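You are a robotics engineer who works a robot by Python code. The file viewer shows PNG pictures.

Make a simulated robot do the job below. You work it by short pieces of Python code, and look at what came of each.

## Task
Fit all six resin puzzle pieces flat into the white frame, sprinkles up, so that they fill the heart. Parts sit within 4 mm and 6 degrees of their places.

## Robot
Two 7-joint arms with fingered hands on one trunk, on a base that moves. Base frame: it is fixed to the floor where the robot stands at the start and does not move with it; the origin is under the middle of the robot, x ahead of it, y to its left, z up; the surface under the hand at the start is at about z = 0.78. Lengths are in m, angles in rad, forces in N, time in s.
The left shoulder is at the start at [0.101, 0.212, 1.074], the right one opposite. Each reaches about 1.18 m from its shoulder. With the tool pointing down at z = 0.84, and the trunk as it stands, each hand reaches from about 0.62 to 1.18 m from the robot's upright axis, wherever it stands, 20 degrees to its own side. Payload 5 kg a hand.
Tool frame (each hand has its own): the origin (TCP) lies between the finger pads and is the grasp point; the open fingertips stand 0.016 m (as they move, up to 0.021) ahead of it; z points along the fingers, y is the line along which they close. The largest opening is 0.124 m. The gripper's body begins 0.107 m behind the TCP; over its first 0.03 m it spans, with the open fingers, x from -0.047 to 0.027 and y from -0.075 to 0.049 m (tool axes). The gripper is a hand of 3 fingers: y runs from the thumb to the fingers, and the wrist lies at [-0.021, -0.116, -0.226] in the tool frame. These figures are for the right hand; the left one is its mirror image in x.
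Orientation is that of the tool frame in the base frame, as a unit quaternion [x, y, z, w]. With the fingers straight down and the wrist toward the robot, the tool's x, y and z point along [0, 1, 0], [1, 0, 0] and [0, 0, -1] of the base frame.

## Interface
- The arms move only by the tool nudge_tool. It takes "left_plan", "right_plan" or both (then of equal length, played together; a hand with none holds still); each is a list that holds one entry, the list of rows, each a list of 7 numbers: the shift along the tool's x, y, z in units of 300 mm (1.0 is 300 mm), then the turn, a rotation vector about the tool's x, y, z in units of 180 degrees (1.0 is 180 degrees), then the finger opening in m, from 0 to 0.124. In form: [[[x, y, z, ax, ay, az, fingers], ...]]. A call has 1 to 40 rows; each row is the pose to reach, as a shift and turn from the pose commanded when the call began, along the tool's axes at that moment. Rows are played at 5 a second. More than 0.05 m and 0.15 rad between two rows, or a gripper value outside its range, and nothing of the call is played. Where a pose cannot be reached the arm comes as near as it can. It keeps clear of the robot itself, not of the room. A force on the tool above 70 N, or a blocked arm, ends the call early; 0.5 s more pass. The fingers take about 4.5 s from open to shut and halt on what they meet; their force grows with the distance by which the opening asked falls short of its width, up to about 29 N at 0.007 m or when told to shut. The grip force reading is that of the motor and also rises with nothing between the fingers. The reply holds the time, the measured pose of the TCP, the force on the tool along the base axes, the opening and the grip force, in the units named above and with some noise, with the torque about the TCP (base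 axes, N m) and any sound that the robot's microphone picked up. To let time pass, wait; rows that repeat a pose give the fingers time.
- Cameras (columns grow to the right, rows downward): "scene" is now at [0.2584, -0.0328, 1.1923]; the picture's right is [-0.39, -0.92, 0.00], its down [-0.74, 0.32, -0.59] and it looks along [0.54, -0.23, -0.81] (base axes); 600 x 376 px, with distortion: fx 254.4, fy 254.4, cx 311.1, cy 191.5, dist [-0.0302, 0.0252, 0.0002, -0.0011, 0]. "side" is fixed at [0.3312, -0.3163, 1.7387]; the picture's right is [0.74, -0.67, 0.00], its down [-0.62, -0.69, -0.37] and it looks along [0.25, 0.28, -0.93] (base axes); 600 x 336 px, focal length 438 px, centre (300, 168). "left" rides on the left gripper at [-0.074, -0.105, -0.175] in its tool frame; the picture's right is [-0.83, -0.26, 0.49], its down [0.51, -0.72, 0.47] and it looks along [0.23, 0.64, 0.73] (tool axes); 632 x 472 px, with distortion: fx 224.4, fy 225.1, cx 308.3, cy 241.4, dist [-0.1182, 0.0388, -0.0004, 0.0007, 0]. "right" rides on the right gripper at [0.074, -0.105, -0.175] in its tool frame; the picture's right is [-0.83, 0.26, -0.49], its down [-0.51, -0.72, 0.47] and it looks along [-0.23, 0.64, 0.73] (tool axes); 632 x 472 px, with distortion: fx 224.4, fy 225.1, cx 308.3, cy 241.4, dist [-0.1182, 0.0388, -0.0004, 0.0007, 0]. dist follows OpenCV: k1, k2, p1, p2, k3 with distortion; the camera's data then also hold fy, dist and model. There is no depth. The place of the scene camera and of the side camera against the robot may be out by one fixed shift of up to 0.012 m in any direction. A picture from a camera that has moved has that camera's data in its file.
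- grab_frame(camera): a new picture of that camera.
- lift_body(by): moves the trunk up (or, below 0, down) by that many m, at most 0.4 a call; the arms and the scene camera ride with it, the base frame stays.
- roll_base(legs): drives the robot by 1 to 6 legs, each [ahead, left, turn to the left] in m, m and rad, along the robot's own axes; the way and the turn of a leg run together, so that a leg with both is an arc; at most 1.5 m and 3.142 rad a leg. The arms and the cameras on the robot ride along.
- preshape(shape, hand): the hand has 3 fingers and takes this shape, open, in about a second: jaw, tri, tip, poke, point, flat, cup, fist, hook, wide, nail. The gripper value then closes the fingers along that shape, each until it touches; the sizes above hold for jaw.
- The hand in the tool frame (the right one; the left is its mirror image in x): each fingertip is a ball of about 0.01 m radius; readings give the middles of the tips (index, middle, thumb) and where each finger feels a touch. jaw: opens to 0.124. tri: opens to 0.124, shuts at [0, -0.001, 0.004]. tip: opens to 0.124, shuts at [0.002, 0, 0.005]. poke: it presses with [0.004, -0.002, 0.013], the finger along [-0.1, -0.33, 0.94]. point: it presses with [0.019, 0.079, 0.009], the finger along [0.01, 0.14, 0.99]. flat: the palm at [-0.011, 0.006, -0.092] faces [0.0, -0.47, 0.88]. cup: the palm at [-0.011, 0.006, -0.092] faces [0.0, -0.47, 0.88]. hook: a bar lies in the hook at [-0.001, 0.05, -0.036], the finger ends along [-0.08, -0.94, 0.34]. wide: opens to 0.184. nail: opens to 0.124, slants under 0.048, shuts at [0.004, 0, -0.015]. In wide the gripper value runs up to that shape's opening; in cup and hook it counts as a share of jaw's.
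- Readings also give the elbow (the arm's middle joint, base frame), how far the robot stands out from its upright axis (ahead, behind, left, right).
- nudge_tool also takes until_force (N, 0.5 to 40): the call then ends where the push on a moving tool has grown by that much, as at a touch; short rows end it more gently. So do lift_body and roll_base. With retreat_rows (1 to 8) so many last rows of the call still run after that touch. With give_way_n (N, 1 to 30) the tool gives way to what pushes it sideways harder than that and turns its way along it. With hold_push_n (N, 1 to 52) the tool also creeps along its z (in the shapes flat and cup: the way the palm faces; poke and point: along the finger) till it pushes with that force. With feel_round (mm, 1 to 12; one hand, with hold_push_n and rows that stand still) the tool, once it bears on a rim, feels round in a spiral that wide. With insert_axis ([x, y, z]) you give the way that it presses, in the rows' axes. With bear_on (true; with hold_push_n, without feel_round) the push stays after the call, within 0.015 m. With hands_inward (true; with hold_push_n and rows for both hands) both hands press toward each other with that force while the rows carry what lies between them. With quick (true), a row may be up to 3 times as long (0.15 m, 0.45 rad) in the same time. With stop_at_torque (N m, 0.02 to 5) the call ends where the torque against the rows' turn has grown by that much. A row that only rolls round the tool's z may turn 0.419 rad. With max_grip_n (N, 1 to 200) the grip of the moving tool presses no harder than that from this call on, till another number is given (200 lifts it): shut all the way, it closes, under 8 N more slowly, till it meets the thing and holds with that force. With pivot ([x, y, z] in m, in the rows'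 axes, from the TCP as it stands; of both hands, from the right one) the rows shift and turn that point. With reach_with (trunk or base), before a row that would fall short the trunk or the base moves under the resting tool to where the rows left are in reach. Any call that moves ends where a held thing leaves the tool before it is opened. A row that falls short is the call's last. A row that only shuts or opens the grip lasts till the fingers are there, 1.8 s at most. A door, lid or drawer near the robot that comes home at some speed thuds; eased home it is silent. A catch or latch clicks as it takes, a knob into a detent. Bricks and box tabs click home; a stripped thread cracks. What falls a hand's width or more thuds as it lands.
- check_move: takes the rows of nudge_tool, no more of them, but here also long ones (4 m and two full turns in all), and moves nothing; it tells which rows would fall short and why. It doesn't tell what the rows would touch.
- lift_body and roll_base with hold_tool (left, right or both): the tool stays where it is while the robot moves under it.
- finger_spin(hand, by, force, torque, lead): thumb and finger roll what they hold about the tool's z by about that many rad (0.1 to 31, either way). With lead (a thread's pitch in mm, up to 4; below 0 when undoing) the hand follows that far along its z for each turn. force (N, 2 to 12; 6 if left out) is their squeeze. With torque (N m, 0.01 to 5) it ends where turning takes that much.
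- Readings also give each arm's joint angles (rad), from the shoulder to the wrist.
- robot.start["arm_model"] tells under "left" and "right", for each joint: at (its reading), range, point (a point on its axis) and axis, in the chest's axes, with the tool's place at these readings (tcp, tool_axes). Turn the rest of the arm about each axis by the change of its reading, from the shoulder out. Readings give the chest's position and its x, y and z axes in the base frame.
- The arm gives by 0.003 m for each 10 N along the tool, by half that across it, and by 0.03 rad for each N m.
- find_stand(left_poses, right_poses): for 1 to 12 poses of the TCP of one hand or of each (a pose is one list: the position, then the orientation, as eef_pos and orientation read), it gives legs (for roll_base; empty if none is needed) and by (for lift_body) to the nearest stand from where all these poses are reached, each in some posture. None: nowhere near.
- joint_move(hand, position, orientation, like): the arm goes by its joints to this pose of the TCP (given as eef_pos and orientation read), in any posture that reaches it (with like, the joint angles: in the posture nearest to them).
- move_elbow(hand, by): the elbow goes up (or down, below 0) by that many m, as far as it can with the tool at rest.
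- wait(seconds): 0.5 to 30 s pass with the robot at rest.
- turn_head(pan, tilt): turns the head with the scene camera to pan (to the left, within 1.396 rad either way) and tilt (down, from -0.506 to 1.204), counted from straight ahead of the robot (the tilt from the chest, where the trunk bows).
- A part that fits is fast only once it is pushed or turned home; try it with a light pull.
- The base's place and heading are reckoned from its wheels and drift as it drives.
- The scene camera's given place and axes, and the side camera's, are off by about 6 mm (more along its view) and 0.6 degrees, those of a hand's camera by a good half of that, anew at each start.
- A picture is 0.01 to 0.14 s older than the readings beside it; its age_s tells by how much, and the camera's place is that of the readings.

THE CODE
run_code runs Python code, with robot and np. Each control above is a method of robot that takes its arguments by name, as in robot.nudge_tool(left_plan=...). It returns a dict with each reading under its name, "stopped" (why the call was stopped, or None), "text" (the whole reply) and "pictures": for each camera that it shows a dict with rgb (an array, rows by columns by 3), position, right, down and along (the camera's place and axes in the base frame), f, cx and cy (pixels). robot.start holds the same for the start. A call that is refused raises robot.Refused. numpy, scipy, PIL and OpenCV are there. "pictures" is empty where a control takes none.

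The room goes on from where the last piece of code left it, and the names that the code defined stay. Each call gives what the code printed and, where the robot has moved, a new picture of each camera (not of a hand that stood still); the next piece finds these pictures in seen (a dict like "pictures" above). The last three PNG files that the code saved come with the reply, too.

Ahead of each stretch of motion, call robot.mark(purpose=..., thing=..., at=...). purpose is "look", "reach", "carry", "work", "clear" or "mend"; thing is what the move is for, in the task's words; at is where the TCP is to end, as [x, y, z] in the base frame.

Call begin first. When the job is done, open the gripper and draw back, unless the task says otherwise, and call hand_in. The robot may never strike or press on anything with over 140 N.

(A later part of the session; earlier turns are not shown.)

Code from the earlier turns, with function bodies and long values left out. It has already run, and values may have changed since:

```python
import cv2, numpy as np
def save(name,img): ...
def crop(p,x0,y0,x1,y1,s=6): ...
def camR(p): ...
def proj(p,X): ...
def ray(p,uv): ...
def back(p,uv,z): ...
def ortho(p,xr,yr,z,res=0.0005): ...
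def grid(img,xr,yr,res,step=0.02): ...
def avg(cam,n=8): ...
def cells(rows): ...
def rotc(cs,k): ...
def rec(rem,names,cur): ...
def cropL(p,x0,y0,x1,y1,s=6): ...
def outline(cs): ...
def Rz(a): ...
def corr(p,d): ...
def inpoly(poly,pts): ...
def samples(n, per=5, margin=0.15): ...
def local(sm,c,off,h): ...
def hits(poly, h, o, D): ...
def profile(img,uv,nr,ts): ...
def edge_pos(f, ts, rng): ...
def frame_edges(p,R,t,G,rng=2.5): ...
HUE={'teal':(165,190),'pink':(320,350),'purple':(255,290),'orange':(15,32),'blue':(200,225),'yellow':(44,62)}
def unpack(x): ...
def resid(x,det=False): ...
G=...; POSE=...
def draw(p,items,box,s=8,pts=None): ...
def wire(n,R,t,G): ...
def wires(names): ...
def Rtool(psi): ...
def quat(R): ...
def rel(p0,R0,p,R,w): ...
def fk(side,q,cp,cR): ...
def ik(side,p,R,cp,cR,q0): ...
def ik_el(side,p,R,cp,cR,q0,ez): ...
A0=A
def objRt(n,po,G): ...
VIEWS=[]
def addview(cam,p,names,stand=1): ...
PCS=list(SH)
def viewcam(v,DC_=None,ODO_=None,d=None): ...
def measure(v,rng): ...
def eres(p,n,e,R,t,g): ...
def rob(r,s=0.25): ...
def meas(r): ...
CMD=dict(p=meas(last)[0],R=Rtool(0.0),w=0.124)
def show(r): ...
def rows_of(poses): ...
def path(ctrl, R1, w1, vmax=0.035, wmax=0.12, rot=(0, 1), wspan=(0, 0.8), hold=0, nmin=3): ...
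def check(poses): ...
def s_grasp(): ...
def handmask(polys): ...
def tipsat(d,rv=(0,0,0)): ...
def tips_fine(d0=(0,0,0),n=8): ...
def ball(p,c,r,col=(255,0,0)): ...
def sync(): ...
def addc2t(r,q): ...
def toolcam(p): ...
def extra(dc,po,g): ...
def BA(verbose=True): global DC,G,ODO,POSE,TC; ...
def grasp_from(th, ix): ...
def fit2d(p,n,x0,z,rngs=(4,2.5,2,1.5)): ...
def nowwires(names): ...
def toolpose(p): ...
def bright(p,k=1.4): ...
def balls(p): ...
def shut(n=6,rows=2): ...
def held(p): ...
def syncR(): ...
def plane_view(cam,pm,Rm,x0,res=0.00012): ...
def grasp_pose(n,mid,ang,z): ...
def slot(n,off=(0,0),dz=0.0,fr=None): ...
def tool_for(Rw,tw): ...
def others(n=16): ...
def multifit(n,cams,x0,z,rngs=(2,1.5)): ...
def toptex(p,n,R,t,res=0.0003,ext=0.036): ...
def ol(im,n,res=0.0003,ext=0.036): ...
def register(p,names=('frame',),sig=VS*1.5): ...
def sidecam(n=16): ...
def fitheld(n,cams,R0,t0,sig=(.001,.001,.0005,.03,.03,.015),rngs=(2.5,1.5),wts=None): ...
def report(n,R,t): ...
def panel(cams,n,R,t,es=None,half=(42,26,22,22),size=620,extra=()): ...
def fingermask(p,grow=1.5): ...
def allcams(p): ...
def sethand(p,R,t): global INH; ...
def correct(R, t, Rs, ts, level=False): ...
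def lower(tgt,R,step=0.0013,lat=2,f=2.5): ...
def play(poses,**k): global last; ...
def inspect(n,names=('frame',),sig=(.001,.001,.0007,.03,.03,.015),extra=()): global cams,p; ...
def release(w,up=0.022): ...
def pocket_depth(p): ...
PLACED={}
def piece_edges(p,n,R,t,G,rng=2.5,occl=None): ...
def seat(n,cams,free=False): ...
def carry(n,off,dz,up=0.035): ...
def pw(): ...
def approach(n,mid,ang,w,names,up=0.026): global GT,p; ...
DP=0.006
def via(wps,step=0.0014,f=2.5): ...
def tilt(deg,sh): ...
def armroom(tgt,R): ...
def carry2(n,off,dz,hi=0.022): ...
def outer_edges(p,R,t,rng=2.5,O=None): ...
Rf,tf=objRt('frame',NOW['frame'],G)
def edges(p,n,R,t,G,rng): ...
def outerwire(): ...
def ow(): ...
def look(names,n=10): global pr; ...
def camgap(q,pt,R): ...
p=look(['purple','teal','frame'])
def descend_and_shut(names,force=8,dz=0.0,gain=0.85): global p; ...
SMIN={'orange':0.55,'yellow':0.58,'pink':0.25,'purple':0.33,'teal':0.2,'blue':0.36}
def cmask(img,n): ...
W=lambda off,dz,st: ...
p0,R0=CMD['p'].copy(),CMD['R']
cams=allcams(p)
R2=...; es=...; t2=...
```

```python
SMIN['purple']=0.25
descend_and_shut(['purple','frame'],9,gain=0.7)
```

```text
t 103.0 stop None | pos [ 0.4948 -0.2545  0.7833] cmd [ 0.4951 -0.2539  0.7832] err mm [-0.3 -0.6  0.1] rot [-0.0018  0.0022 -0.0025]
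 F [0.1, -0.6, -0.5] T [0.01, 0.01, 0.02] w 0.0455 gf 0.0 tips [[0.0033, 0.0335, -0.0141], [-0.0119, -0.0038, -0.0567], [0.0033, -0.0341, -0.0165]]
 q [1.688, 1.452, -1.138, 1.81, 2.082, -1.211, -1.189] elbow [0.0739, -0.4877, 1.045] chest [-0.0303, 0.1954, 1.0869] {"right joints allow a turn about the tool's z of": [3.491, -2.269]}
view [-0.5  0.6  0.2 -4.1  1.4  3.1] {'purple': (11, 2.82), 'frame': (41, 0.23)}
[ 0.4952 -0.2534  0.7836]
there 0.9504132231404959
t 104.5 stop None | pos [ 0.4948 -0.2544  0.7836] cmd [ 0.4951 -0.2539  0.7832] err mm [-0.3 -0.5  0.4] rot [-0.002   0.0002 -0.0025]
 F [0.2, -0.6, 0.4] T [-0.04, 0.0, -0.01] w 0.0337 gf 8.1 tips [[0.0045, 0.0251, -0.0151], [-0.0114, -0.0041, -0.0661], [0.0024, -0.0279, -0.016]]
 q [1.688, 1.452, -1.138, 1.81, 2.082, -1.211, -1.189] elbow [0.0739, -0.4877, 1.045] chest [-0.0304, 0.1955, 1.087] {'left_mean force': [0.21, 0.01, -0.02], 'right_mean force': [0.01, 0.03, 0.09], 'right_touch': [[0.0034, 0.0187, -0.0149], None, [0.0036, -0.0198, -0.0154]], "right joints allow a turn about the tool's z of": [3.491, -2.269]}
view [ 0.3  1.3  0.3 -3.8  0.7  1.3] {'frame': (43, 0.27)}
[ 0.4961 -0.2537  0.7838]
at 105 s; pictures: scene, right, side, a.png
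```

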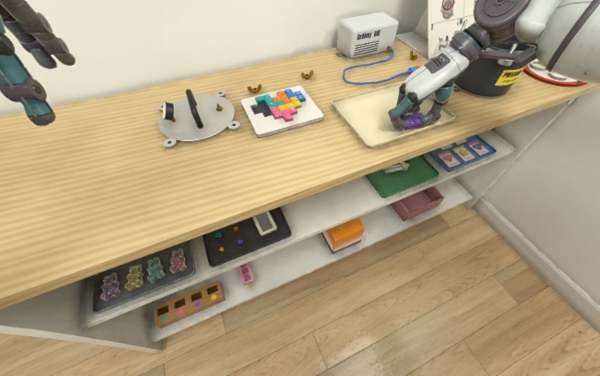

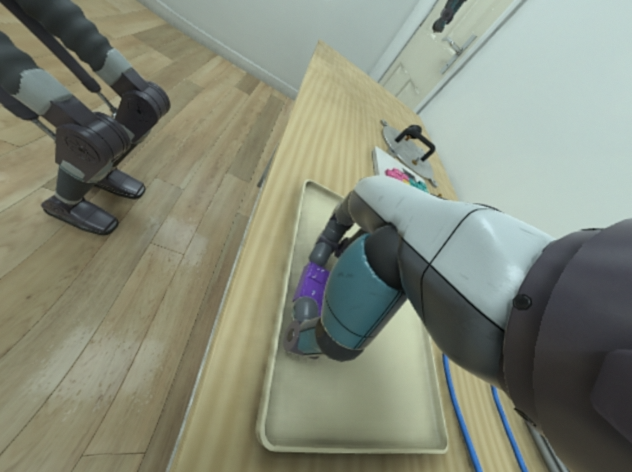

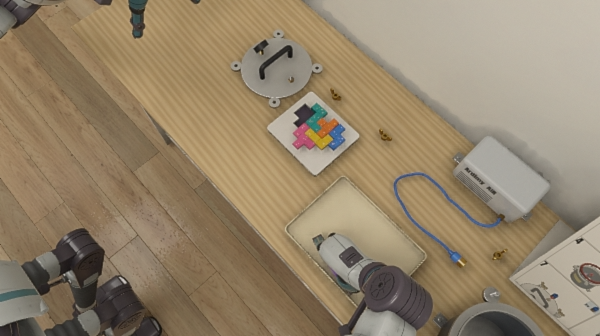

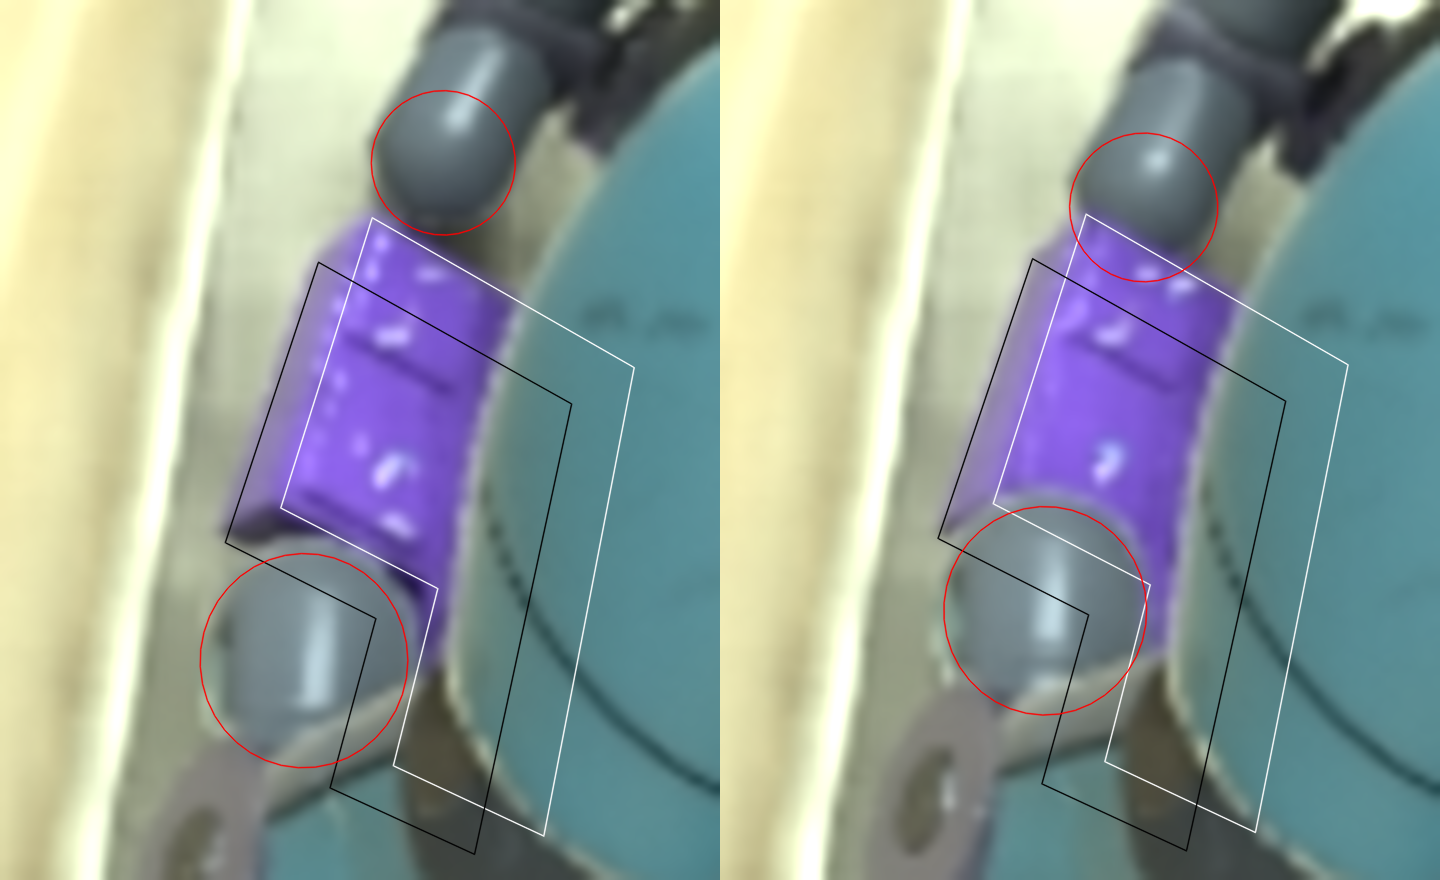

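```python
r=carry2('purple',(-0.003,0.003),0.0065)
HM=[(345,235),(326,272),(321,300),(312,297),(300,297),(292,306),(283,335),(284,352),(330,366),(355,363),(406,303),(632,472),(632,150),(350,185),(322,228),(330,240)]
R2,t2=inspect('purple',extra=pw(),sig=(.001,.001,.0007,.04,.04,.02))
```

```text
[0.6965 0.0763 0.7978]
19 rows: every row is in reach
t 108.7 stop None | pos [0.6968 0.0767 0.82  ] cmd [0.6965 0.0763 0.8198] err mm [0.3 0.4 0.2] rot [-0.003   0.0039 -0.001 ]
 F [-0.3, 0.3, 0.5] T [0.0, -0.04, 0.03] w 0.0331 gf 8.6 tips [[0.0045, 0.0251, -0.0151], [-0.0121, -0.0026, -0.0717], [0.0024, -0.0279, -0.016]]
 q [1.946, 0.749, -1.293, 1.878, 0.848, -1.417, 1.089] elbow [0.3495, -0.3175, 0.9859] chest [-0.0304, 0.1953, 1.0869] {'right_touch': [[0.0032, 0.0192, -0.0142], None, [0.0027, -0.0201, -0.0141]], "right joints allow a turn about the tool's z of": [2.094, -3.84]}
t 109.9 stop None | pos [0.6959 0.0778 0.7963] cmd [0.6965 0.0763 0.7978] err mm [-0.6  1.5 -1.5] rot [-0.003   0.0039 -0.001 ]
 F [0.2, 0.3, -0.9] T [0.0, -0.01, 0.02] w 0.0329 gf 9.0 tips [[0.0045, 0.0251, -0.0151], [-0.0121, -0.0026, -0.0717], [0.0024, -0.0279, -0.016]]
 q [1.932, 0.752, -1.321, 1.876, 0.826, -1.386, 1.105] elbow [0.3469, -0.3175, 0.981] chest [-0.0306, 0.1954, 1.0862] {'right_touch': [[0.0046, 0.0188, -0.0138], None, [0.0026, -0.021, -0.0135]], "right joints allow a turn about the tool's z of": [2.094, -3.84]}
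view [ 0.2 -0.8  0.3  2.4  2.6 -0.4] {'frame': (61, 0.18)}
purple vs place: mm [-2.9   3.19  6.13] deg [-0.18  0.13 -0.08]
held fit mm [0. 0. 0.] deg [0. 0. 0.] sd [1.  1.  0.7] [2.29 2.29 1.15] [None]
purple vs place: mm [-2.9   3.19  6.13] deg [-0.18  0.13 -0.08]
held fit mm [0.12 0.96 0.21] deg [ 0.5   0.15 -0.13] sd [0.72 0.5  0.67] [2.21 2.05 0.99] [None, None, None, (17, 0.42)]
purple vs place: mm [-2.8   4.26  6.34] deg [ 0.33  0.28 -0.22]
at 110 s; pictures: scene, right, side, a.png
```

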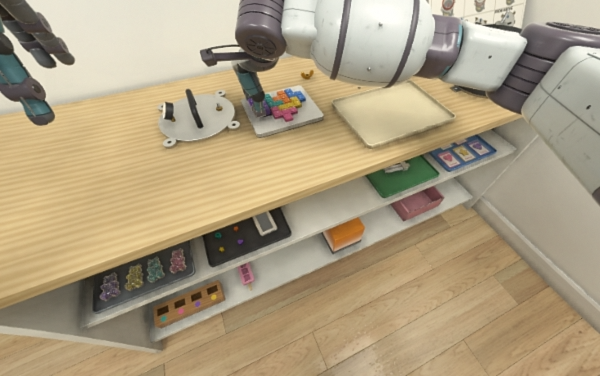

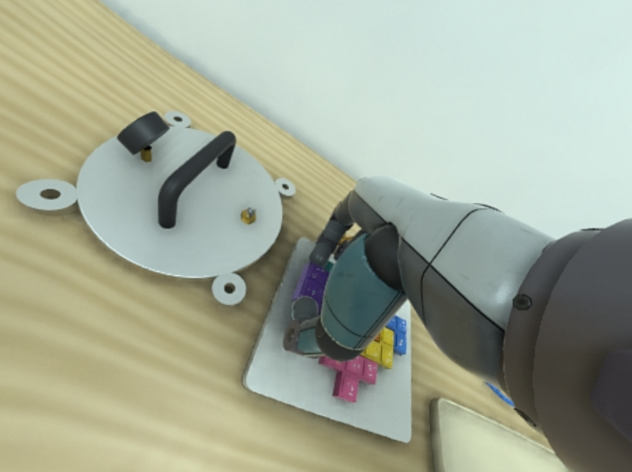

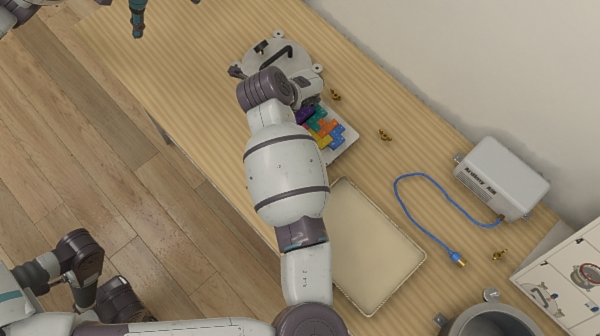

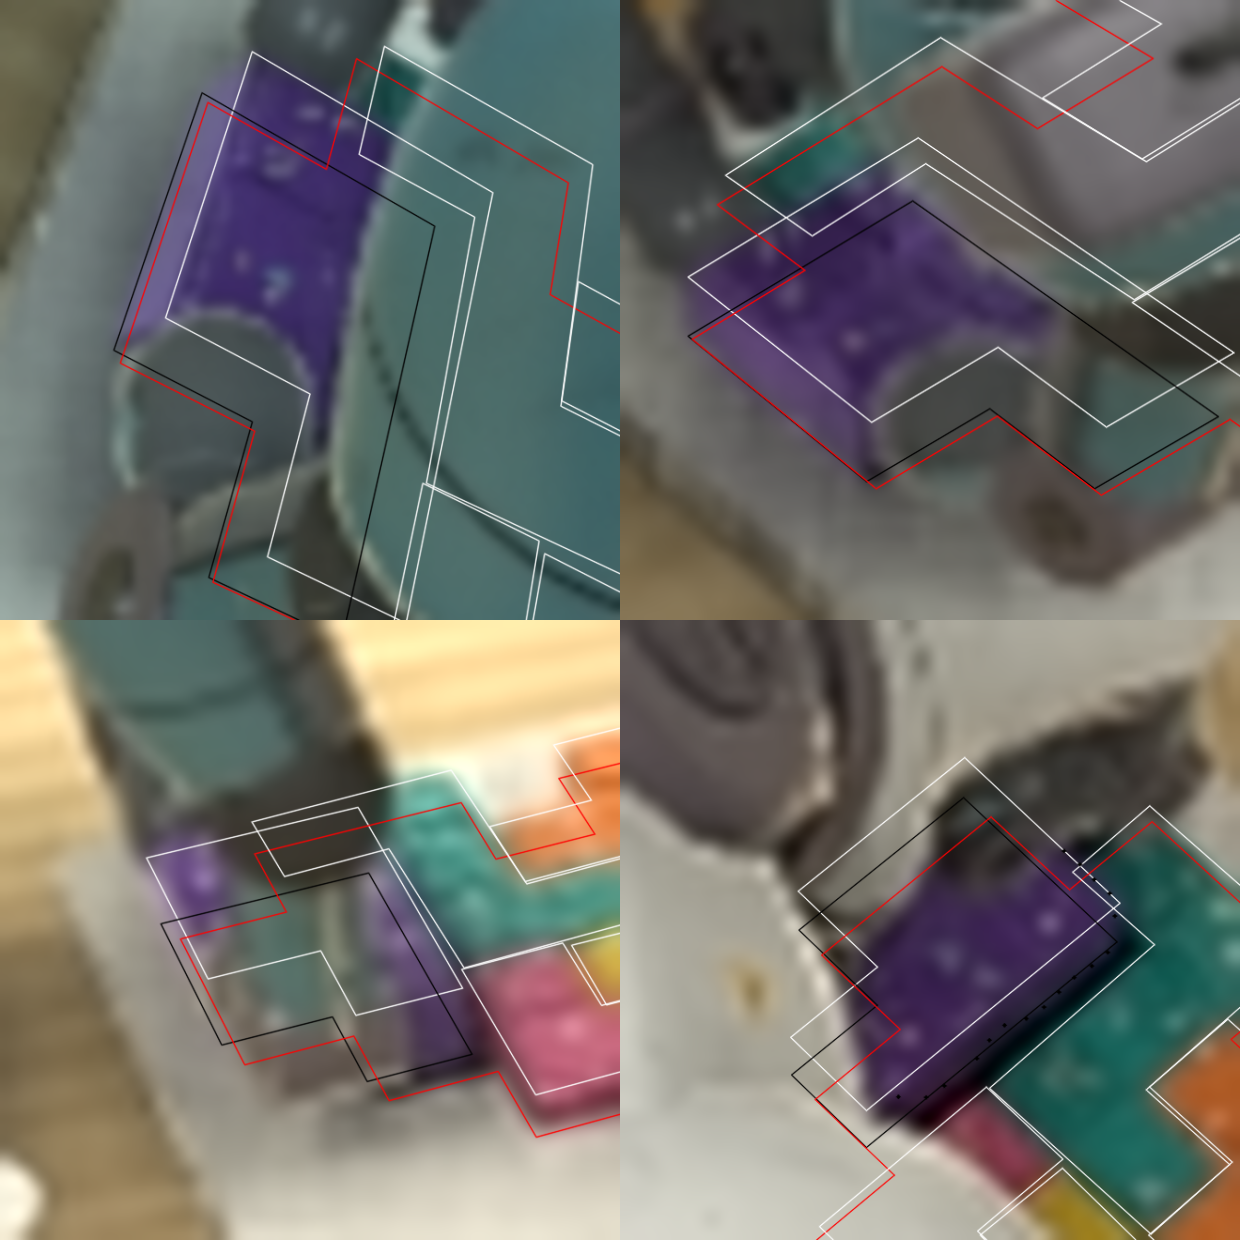

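```python
HUE['purple']=(235,295); SMIN['purple']=0.15
def refit(n,sig,k=2.0):
    cb=[bright(q,k if i!=2 else 1.0) for i,q in enumerate(cams)]; cb[0]['mask']=handmask([HM])
    Rw,tw=held(p); report(n,Rw,tw)
    R1,t1,es=fitheld(n,cb[:1],Rw,tw,sig); report(n,R1,t1)
    R2,t2,es=fitheld(n,cb,Rw,tw,sig); report(n,R2,t2)
    save('a.png',panel([bright(q,1.35) for q in cams],n,R2,t2,es,half=(42,32,22,22),size=700)); return R2,t2
R2,t2=refit('purple',(.001,.001,.0007,.03,.03,.02))
v=VIEWS[-1]; e=v['obs']['frame']; rr=eres(p,'frame',e,*objRt('frame',POSE['frame'],G),G); [print(k,np.round(rr[e['sm'][:,8]==k],2)) for k in (0,10,11,12,13)]
save('b.png',draw(bright(p,1.3),ow()+nowwires(['frame'])+pw(),(235,225,420,450),6,e['uv']))
```

```text
purple vs place: mm [-2.9   3.19  6.13] deg [-0.18  0.13 -0.08]
held fit mm [ 0.39  1.   -0.02] deg [ 0.44 -0.57 -0.32] sd [0.62 0.31 0.62] [1.52 1.47 0.75] [(15, 0.22)]
purple vs place: mm [-2.36  4.28  6.11] deg [ 0.26 -0.45 -0.41]
held fit mm [0.32 1.07 0.14] deg [ 0.58 -0.2  -0.37] sd [0.47 0.24 0.43] [1.4  1.25 0.62] [(15, 0.37), (20, 0.52), None, (19, 0.19)]
purple vs place: mm [-2.52  4.39  6.27] deg [ 0.4  -0.08 -0.45]
0 []
10 [-0.41]
11 [-0.5  -0.37 -0.18  0.41  0.32  0.02 -0.03  0.14  0.07]
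12 [ 0.03  0.09  0.15 -0.01 -0.03  0.16 -0.14  0.08  0.03 -0.28  0.02  0.04 -0.22  0.1   0.19 -0.02 -0.14 -0.2  -0.05 -0.13 -0.02  0.1  -0.09 -0.23 -0.02  0.36]
13 [ 0.03 -0.02 -0.3  -0.14 -0.06 -0.09 -0.23  0.14  0.06  0.05 -0.06 -0.09  0.02  0.03  0.05  0.03  0.04  0.19  0.29  0.24 -0.02 -0.05  0.03  0.04  0.3 ]
at 110 s; pictures: a.png, b.png
```

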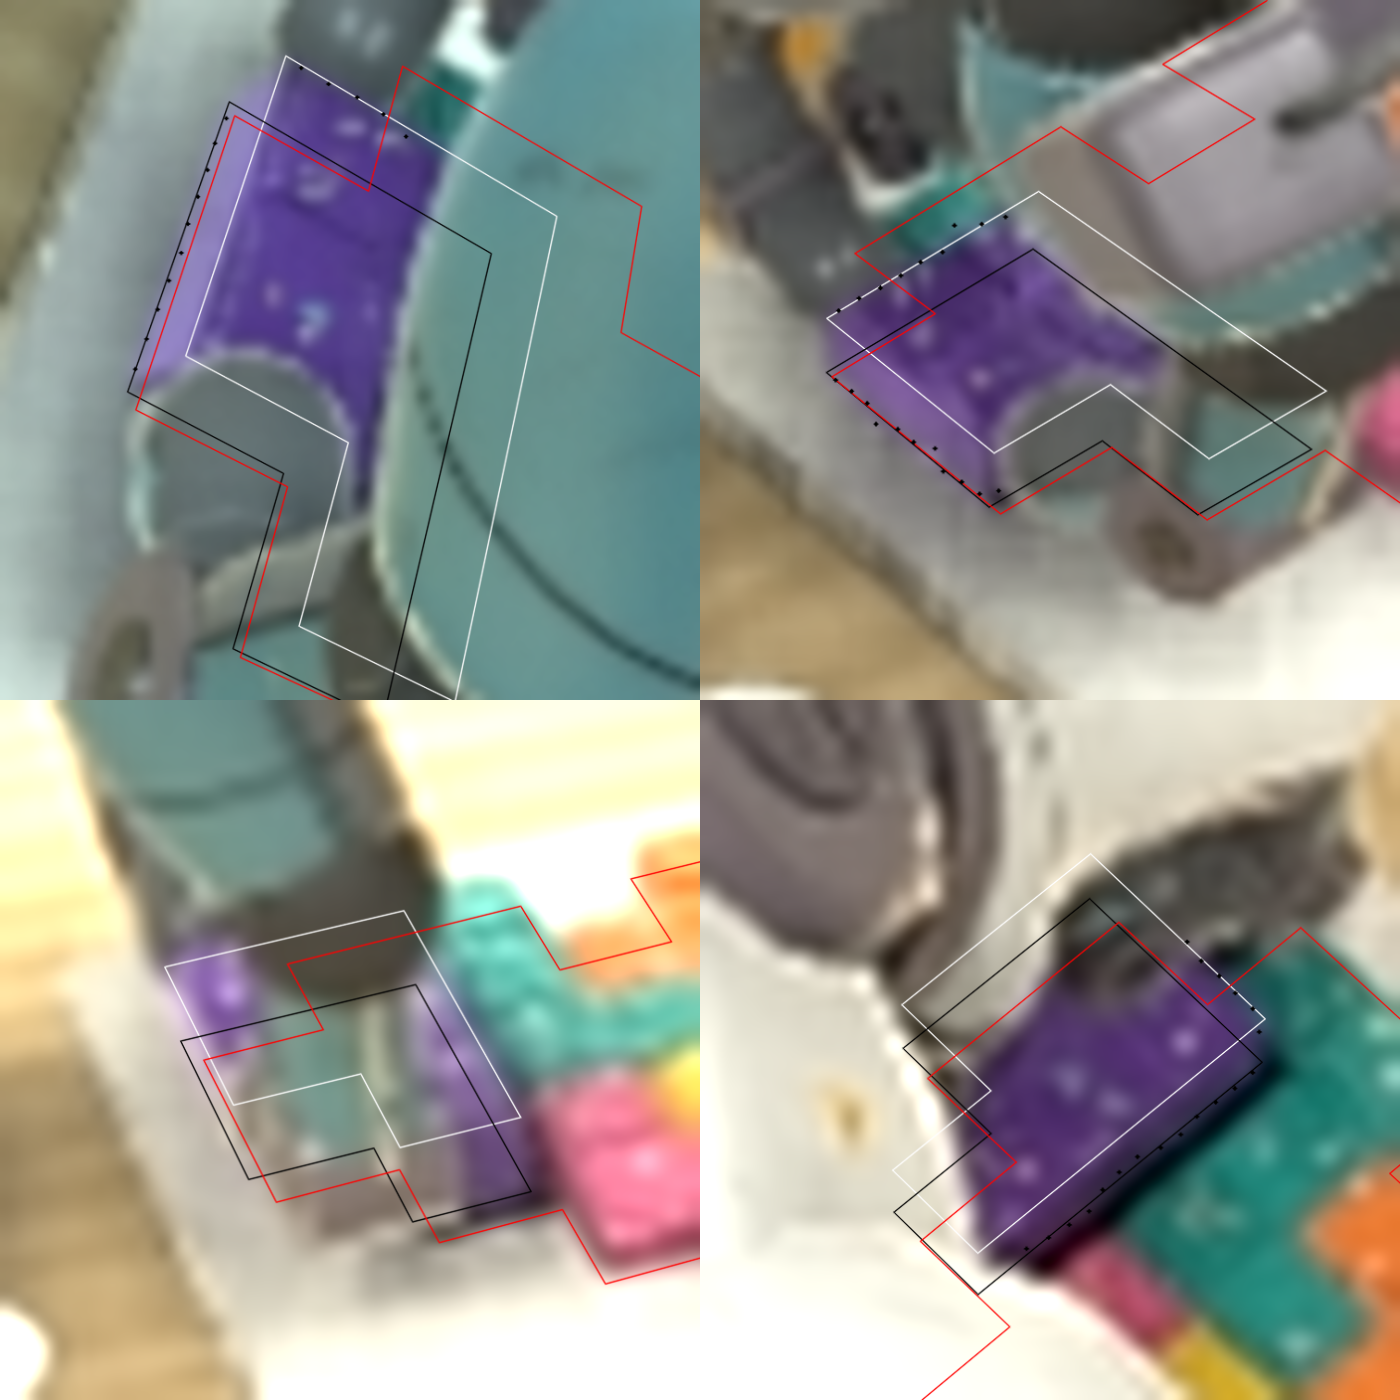

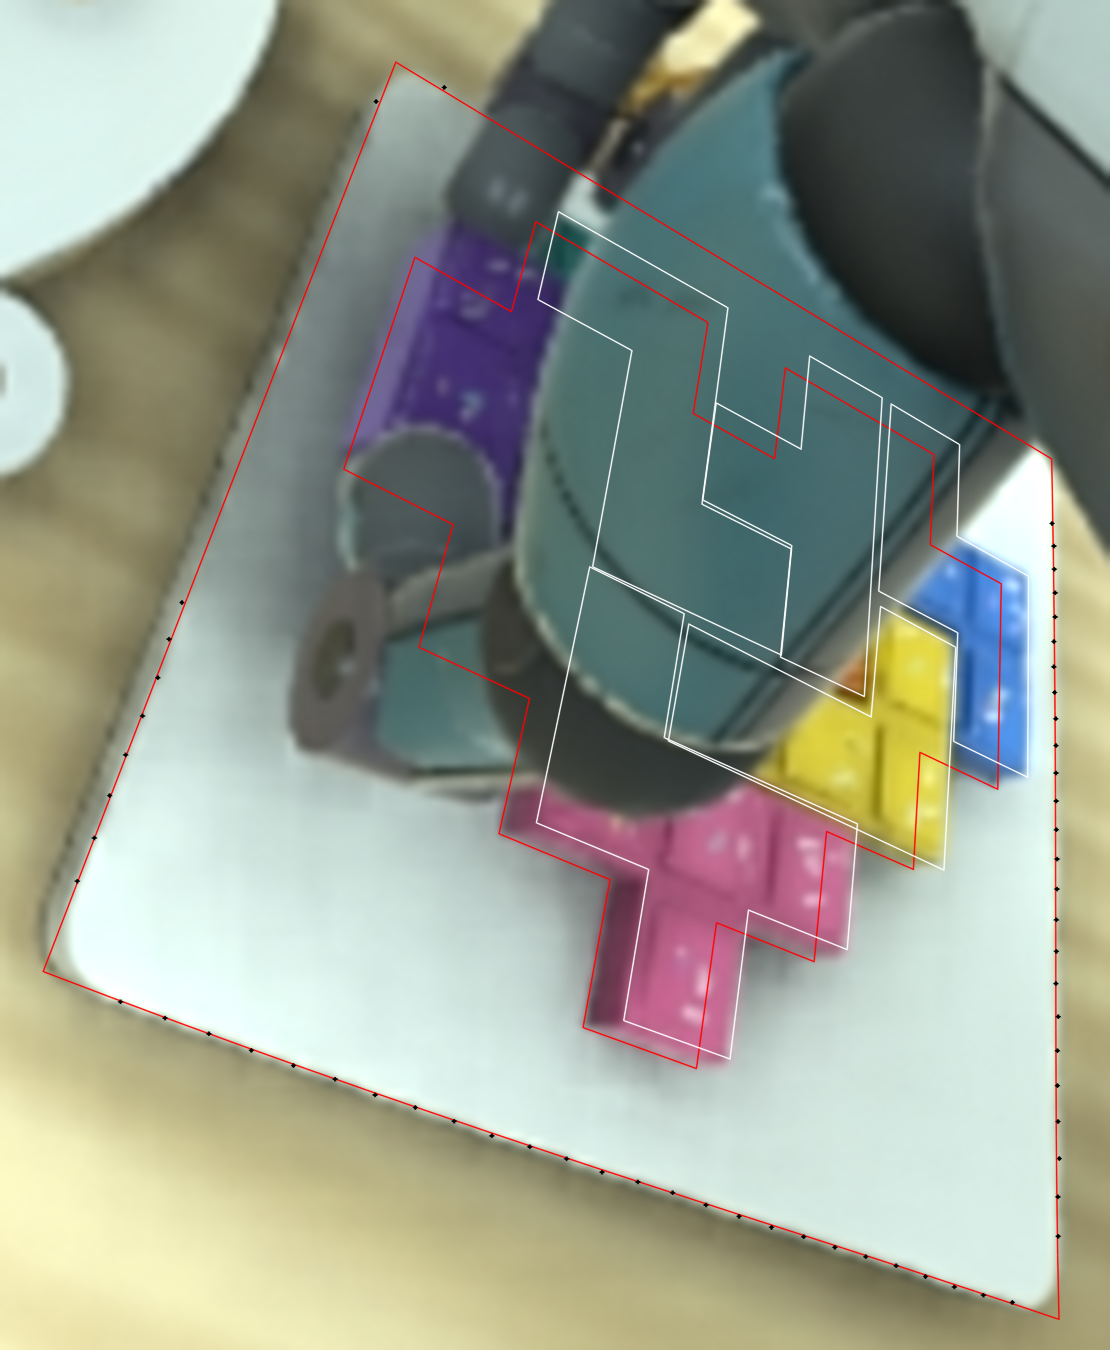

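```python
t2=t2+[-0.0001,-0.0001,0]; R2=Rz(np.radians(0.1))@R2; sethand(p,R2,t2)
W=lambda off,dz,st:(*correct(R2,t2,*slot('purple',off,dz)),st)
r=via([W((0.0,-0.0004),0.0038,0.002),W((0.0,-0.0004),0.0015,0.0013)])
p=look(['frame']); cams=allcams(p)
R2,t2=refit('purple',(.0005,.0005,.0005,.02,.02,.01))
```

```text
t 111.4 stop None | pos [0.6992 0.0722 0.7928] cmd [0.6992 0.0717 0.793 ] err mm [ 0.   0.5 -0.2] rot [-0.0015  0.0025 -0.0001]
 F [0.1, 0.5, -0.2] T [0.03, 0.04, 0.01] w 0.0329 gf 8.7 tips [[0.0045, 0.0251, -0.0151], [-0.0121, -0.0026, -0.0717], [0.0024, -0.0279, -0.016]]
 q [1.925, 0.757, -1.319, 1.868, 0.826, -1.368, 1.086] elbow [0.3458, -0.3194, 0.9791] chest [-0.0308, 0.1954, 1.0863] {'right_touch': [[0.0044, 0.0194, -0.0134], None, [0.0029, -0.0201, -0.0145]], "right joints allow a turn about the tool's z of": [2.094, -3.665]}
view [ 0.1 -0.3  0.6  1.6  1.   0.9] {'frame': (60, 0.15)}
purple vs place: mm [ 0.37 -0.5   2.13] deg [ 0.45 -0.11  0.14]
held fit mm [ 0.14 -0.22  0.12] deg [-0.19 -0.36 -0.27] sd [0.38 0.21 0.42] [1.05 0.95 0.44] [(16, 0.56)]
purple vs place: mm [ 0.6  -0.76  2.25] deg [ 0.26 -0.46 -0.13]
held fit mm [ 0.08 -0.22  0.03] deg [-0.05 -0.25 -0.37] sd [0.37 0.2  0.42] [1.   0.94 0.43] [(16, 0.58), (20, 0.45), None, (5, 0.44)]
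purple vs place: mm [ 0.51 -0.73  2.16] deg [ 0.4  -0.36 -0.23]
at 111 s; pictures: scene, right, side, a.png
```

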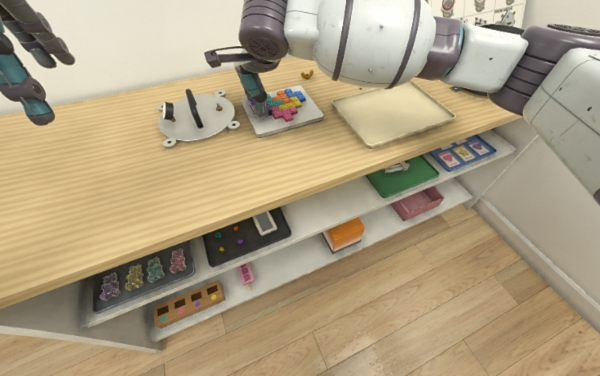

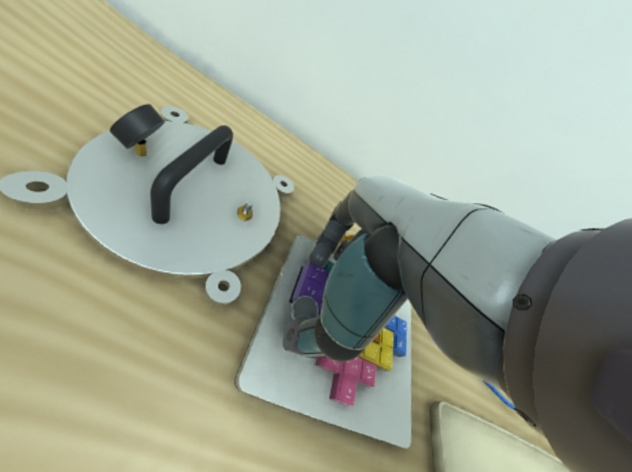

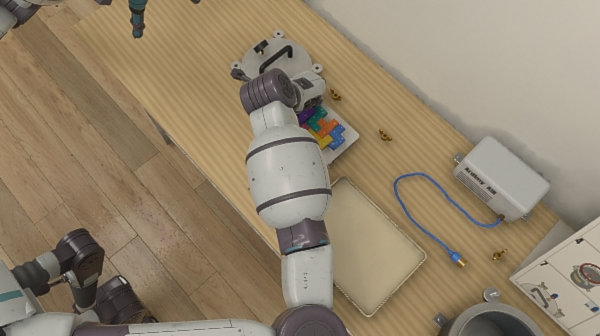

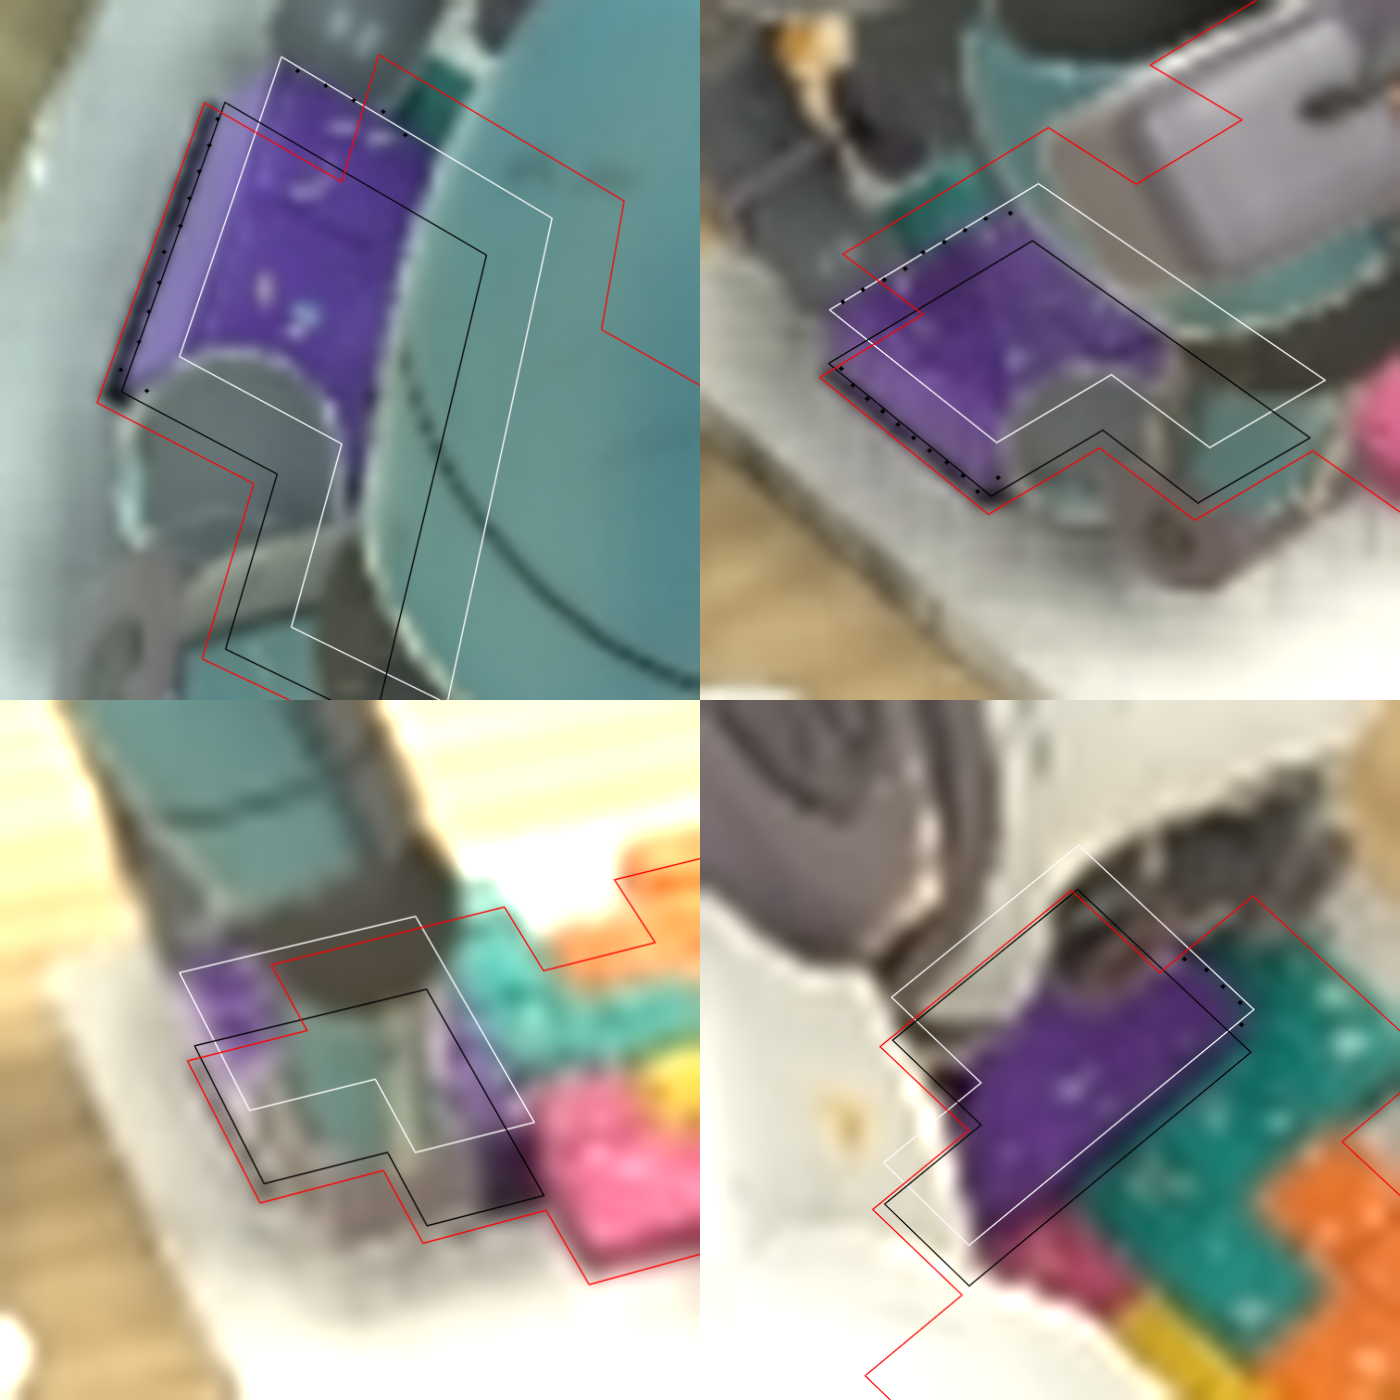

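```python
sethand(p,R2,t2); p0,R0=CMD['p'].copy(),CMD['R']
r=via([(p0+[-0.0004,0.0002,-0.0011],R0,0.0014),(p0+[-0.0004,0.0002,-0.0068],R0,0.0012)])
p=look(['frame']); cams=allcams(p)
R2,t2=refit('purple',(.0007,.0007,.001,.04,.04,.015))
```

```text
t 112.9 stop None | pos [0.6983 0.0728 0.7881] cmd [0.6988 0.0719 0.7862] err mm [-0.5  0.9  1.9] rot [-0.003   0.0011  0.0013]
 F [-1.2, -0.7, 1.9] T [0.03, -0.03, 0.01] w 0.033 gf 8.6 tips [[0.0045, 0.0251, -0.0151], [-0.0121, -0.0026, -0.0717], [0.0024, -0.0279, -0.016]]
 q [1.916, 0.757, -1.321, 1.869, 0.815, -1.363, 1.089] elbow [0.3427, -0.3223, 0.9747] chest [-0.031, 0.1954, 1.0864] {'right_touch': [[0.0046, 0.0193, -0.012], None, [0.0032, -0.0192, -0.0136]], "right joints allow a turn about the tool's z of": [2.094, -3.665]}
view [ 0.  -0.6  0.5  2.7  1.3  0.5] {'frame': (60, 0.14)}
purple vs place: mm [-0.2  -0.36 -3.43] deg [ 0.42 -0.48 -0.19]
held fit mm [-0.07  0.   -0.11] deg [ 0.3   0.27 -0.05] sd [0.6  0.7  0.83] [1.95 1.9  0.83] [(5, 0.33)]
purple vs place: mm [-0.33 -0.29 -3.55] deg [ 0.73 -0.21 -0.25]
held fit mm [ 0.    0.   -0.08] deg [ 0.25  0.19 -0.04] sd [0.58 0.7  0.83] [1.78 1.89 0.81] [(5, 0.33), (9, 0.3), None, (4, 0.29)]
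purple vs place: mm [-0.24 -0.3  -3.52] deg [ 0.68 -0.28 -0.23]
at 113 s; pictures: scene, right, side, a.png
```

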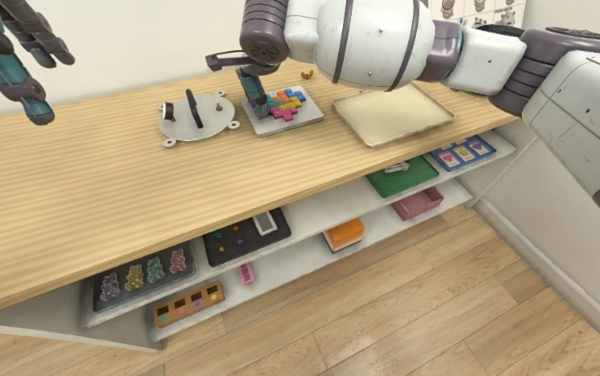

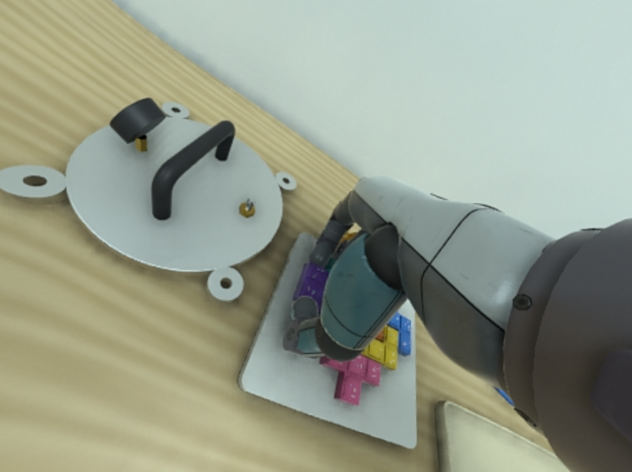

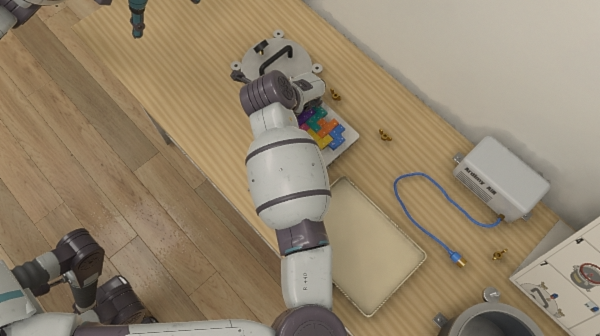

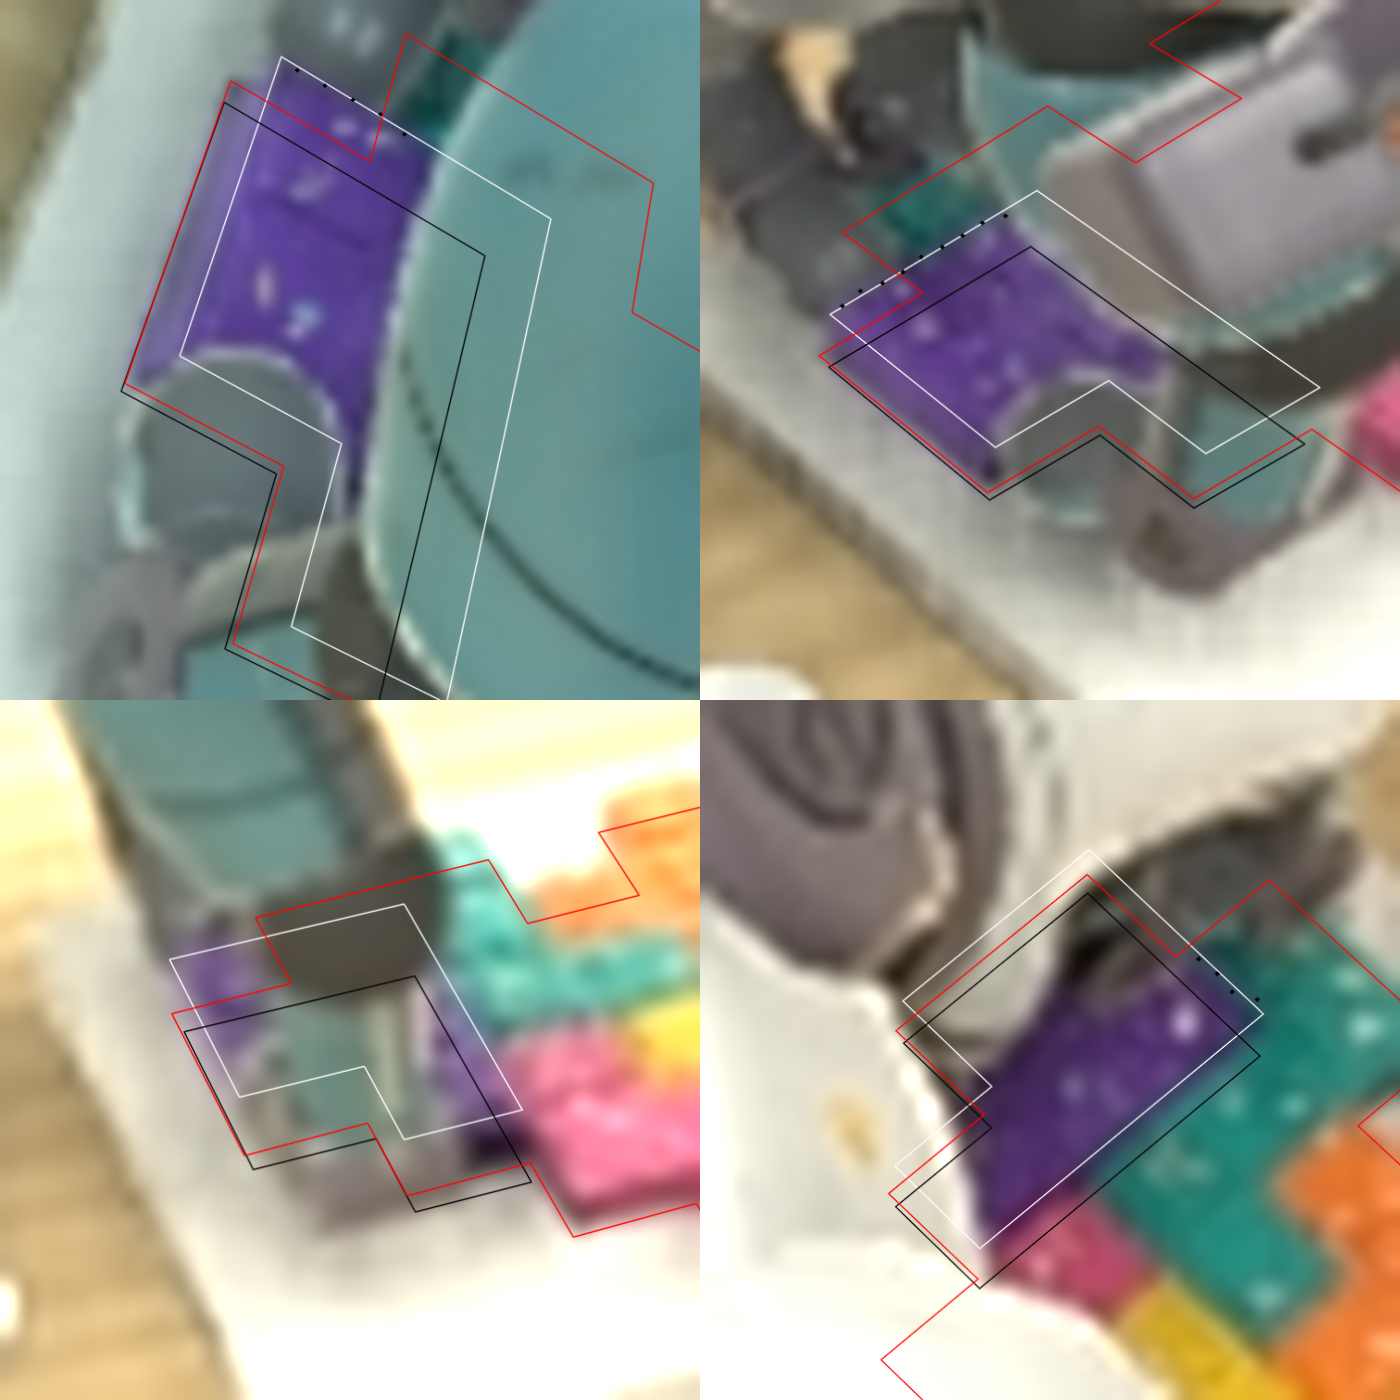

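```python
end=np.array([0.62,-0.14,0.89])
robot.mark(purpose='clear',thing='purple puzzle piece',at=[float(a) for a in end])
p0,R0=CMD['p'].copy(),CMD['R']; w=0.0445
r=play([(p0+[0,0,0.0007],R0,w),(p0+[0,0,0.003],R0,w),(p0+[0,0,0.009],R0,w),(p0+[0,0,0.018],R0,w),(p0+[0,0,0.028],R0,w)])
ps=path([CMD['p']+[0,0,0.05],end+[0.02,0.06,0],end],Rtool(0.0),0.09,vmax=0.03,wspan=(0.35,0.9),hold=1)
if check(ps): r=play(ps)
HM=[(345,235),(326,272),(305,315),(283,335),(268,378),(290,386),(355,340),(406,303),(632,472),(632,150),(350,185),(305,232),(330,250)]
p=look(['frame']); cams=allcams(p); cams[3]=register(cams[3])
HUE['purple']=(250,292); SMIN['purple']=0.3
for n in PCS:
    PLACED.setdefault(n,slot(n,dz=-DP))
for n in PCS: seat(n,cams,True)
save('a.png',np.vstack([np.hstack([cv2.resize(cropL(q,*np.clip(np.round(np.r_[proj(q,tf)-hf,proj(q,tf)+hf]).astype(int),0,None),8),(680,680),interpolation=cv2.INTER_AREA) for q,hf in pair]) for pair in (((cams[0],72),(cams[1],62)),((cams[2],38),(cams[3],38)))]))
xr=(0.595,0.765); yr=(-0.075,0.105); ims=[]
for q in cams:
    im=np.ascontiguousarray(np.clip(ortho(q,xr,yr,G['zf']-DP+G['h'],0.00027),0,255).astype(np.uint8))
    for n in PCS:
        X=wire(n,*slot(n,dz=-DP),G)[0][0]; cv2.polylines(im,[np.round(np.c_[yr[1]-X[:,1],xr[1]-X[:,0]]/0.00027*16).astype(np.int32)],True,(0,0,0),1,cv2.LINE_AA,4)
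    ims.append(im)
save('b.png',np.vstack([np.hstack(ims[:2]),np.hstack(ims[2:])]))
d=np.abs(cams[3]['rgb']-A0['side']['rgb']); save('c.png',cv2.resize(np.vstack([cams[3]['rgb'],d*4]),None,fx=2,fy=2,interpolation=cv2.INTER_CUBIC))
```

```text
t 115.2 stop None | pos [0.699  0.0715 0.8138] cmd [0.6988 0.0719 0.8142] err mm [ 0.2 -0.4 -0.4] rot [-0.003   0.0011  0.0013]
 F [0.5, -0.4, -0.3] T [0.02, 0.0, 0.0] w 0.0436 gf 0.1 tips [[0.0037, 0.0323, -0.014], [-0.0124, -0.0039, -0.0585], [0.0031, -0.0325, -0.0156]]
 q [1.943, 0.756, -1.297, 1.874, 0.848, -1.398, 1.075] elbow [0.3485, -0.3179, 0.9829] chest [-0.0309, 0.1955, 1.0863] {"right joints allow a turn about the tool's z of": [2.094, -3.665]}
13 rows: every row is in reach
t 118.1 stop None | pos [ 0.6216 -0.1403  0.8895] cmd [ 0.62 -0.14  0.89] err mm [ 1.6 -0.3 -0.5] rot [-0.0028  0.     -0.0028]
 F [0.7, 0.8, 0.0] T [0.0, -0.01, -0.01] w 0.0893 gf 0.0 tips [[0.0002, 0.0543, 0.0051], [-0.0117, -0.0048, -0.057], [-0.0002, -0.0557, 0.0043]]
 q [1.955, 1.213, -1.18, 2.049, 1.086, -1.304, 0.841] elbow [0.1794, -0.4507, 1.0381] chest [-0.0294, 0.1948, 1.0877] {"right joints allow a turn about the tool's z of": [2.443, -3.665]}
view [-0.3 -1.8  0.2 -2.8 -0.2 -0.3] {'frame': (153, 0.2)}
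held fit mm [ 0.39 -0.42 -0.07] deg [0.85 1.34 0.29] sd [0.28 0.21 0.3 ] [0.88 0.81 0.3 ] [(26, 0.1), (28, 0.22), (18, 0.26), (26, 0.3)]
teal vs place: mm [ 0.18 -0.5  -6.07] deg [0.88 1.32 1.57]
held fit mm [ 0.38  0.19 -0.62] deg [-0.43  0.37  0.08] sd [0.34 0.24 0.41] [0.95 1.22 0.51] [(18, 0.74), (18, 0.55), (16, 0.44), (20, 0.34)]
pink vs place: mm [ 1.08 -0.41 -6.62] deg [-0.42  0.38  0.2 ]
held fit mm [ 0.18  0.61 -0.95] deg [-1.19 -0.24  0.23] sd [0.41 0.22 0.26] [1.01 0.92 0.44] [(23, 0.11), (25, 0.5), (25, 0.5), (25, 0.35)]
purple vs place: mm [ 0.25  0.33 -6.94] deg [-1.19 -0.23  0.23]
held fit mm [ 0.43 -0.06 -0.38] deg [ 0.28  0.96 -0.61] sd [0.39 0.18 0.3 ] [1.16 0.91 0.42] [(22, 0.22), (21, 0.46), (23, 0.49), (24, 0.26)]
orange vs place: mm [ 0.63  0.69 -6.38] deg [0.29 0.96 0.23]
held fit mm [0.23 0.47 0.07] deg [-1.6   0.22 -0.72] sd [0.3  0.17 0.29] [1.29 1.   0.38] [(25, 0.55), (24, 0.14), (23, 0.5), (24, 0.35)]
blue vs place: mm [ 0.57 -0.11 -5.92] deg [-1.59  0.24 -0.79]
held fit mm [ 0.29 -0.36 -0.6 ] deg [ 0.42 -0.81  0.67] sd [0.28 0.29 0.4 ] [1.28 1.29 0.75] [(22, 0.4), (21, 0.28), (21, 0.28), (24, 0.3)]
yellow vs place: mm [-0.59 -0.76 -6.6 ] deg [ 0.42 -0.81 -0.27]
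at 118 s; pictures: scene, right, side, a.png, b.png, c.png
```

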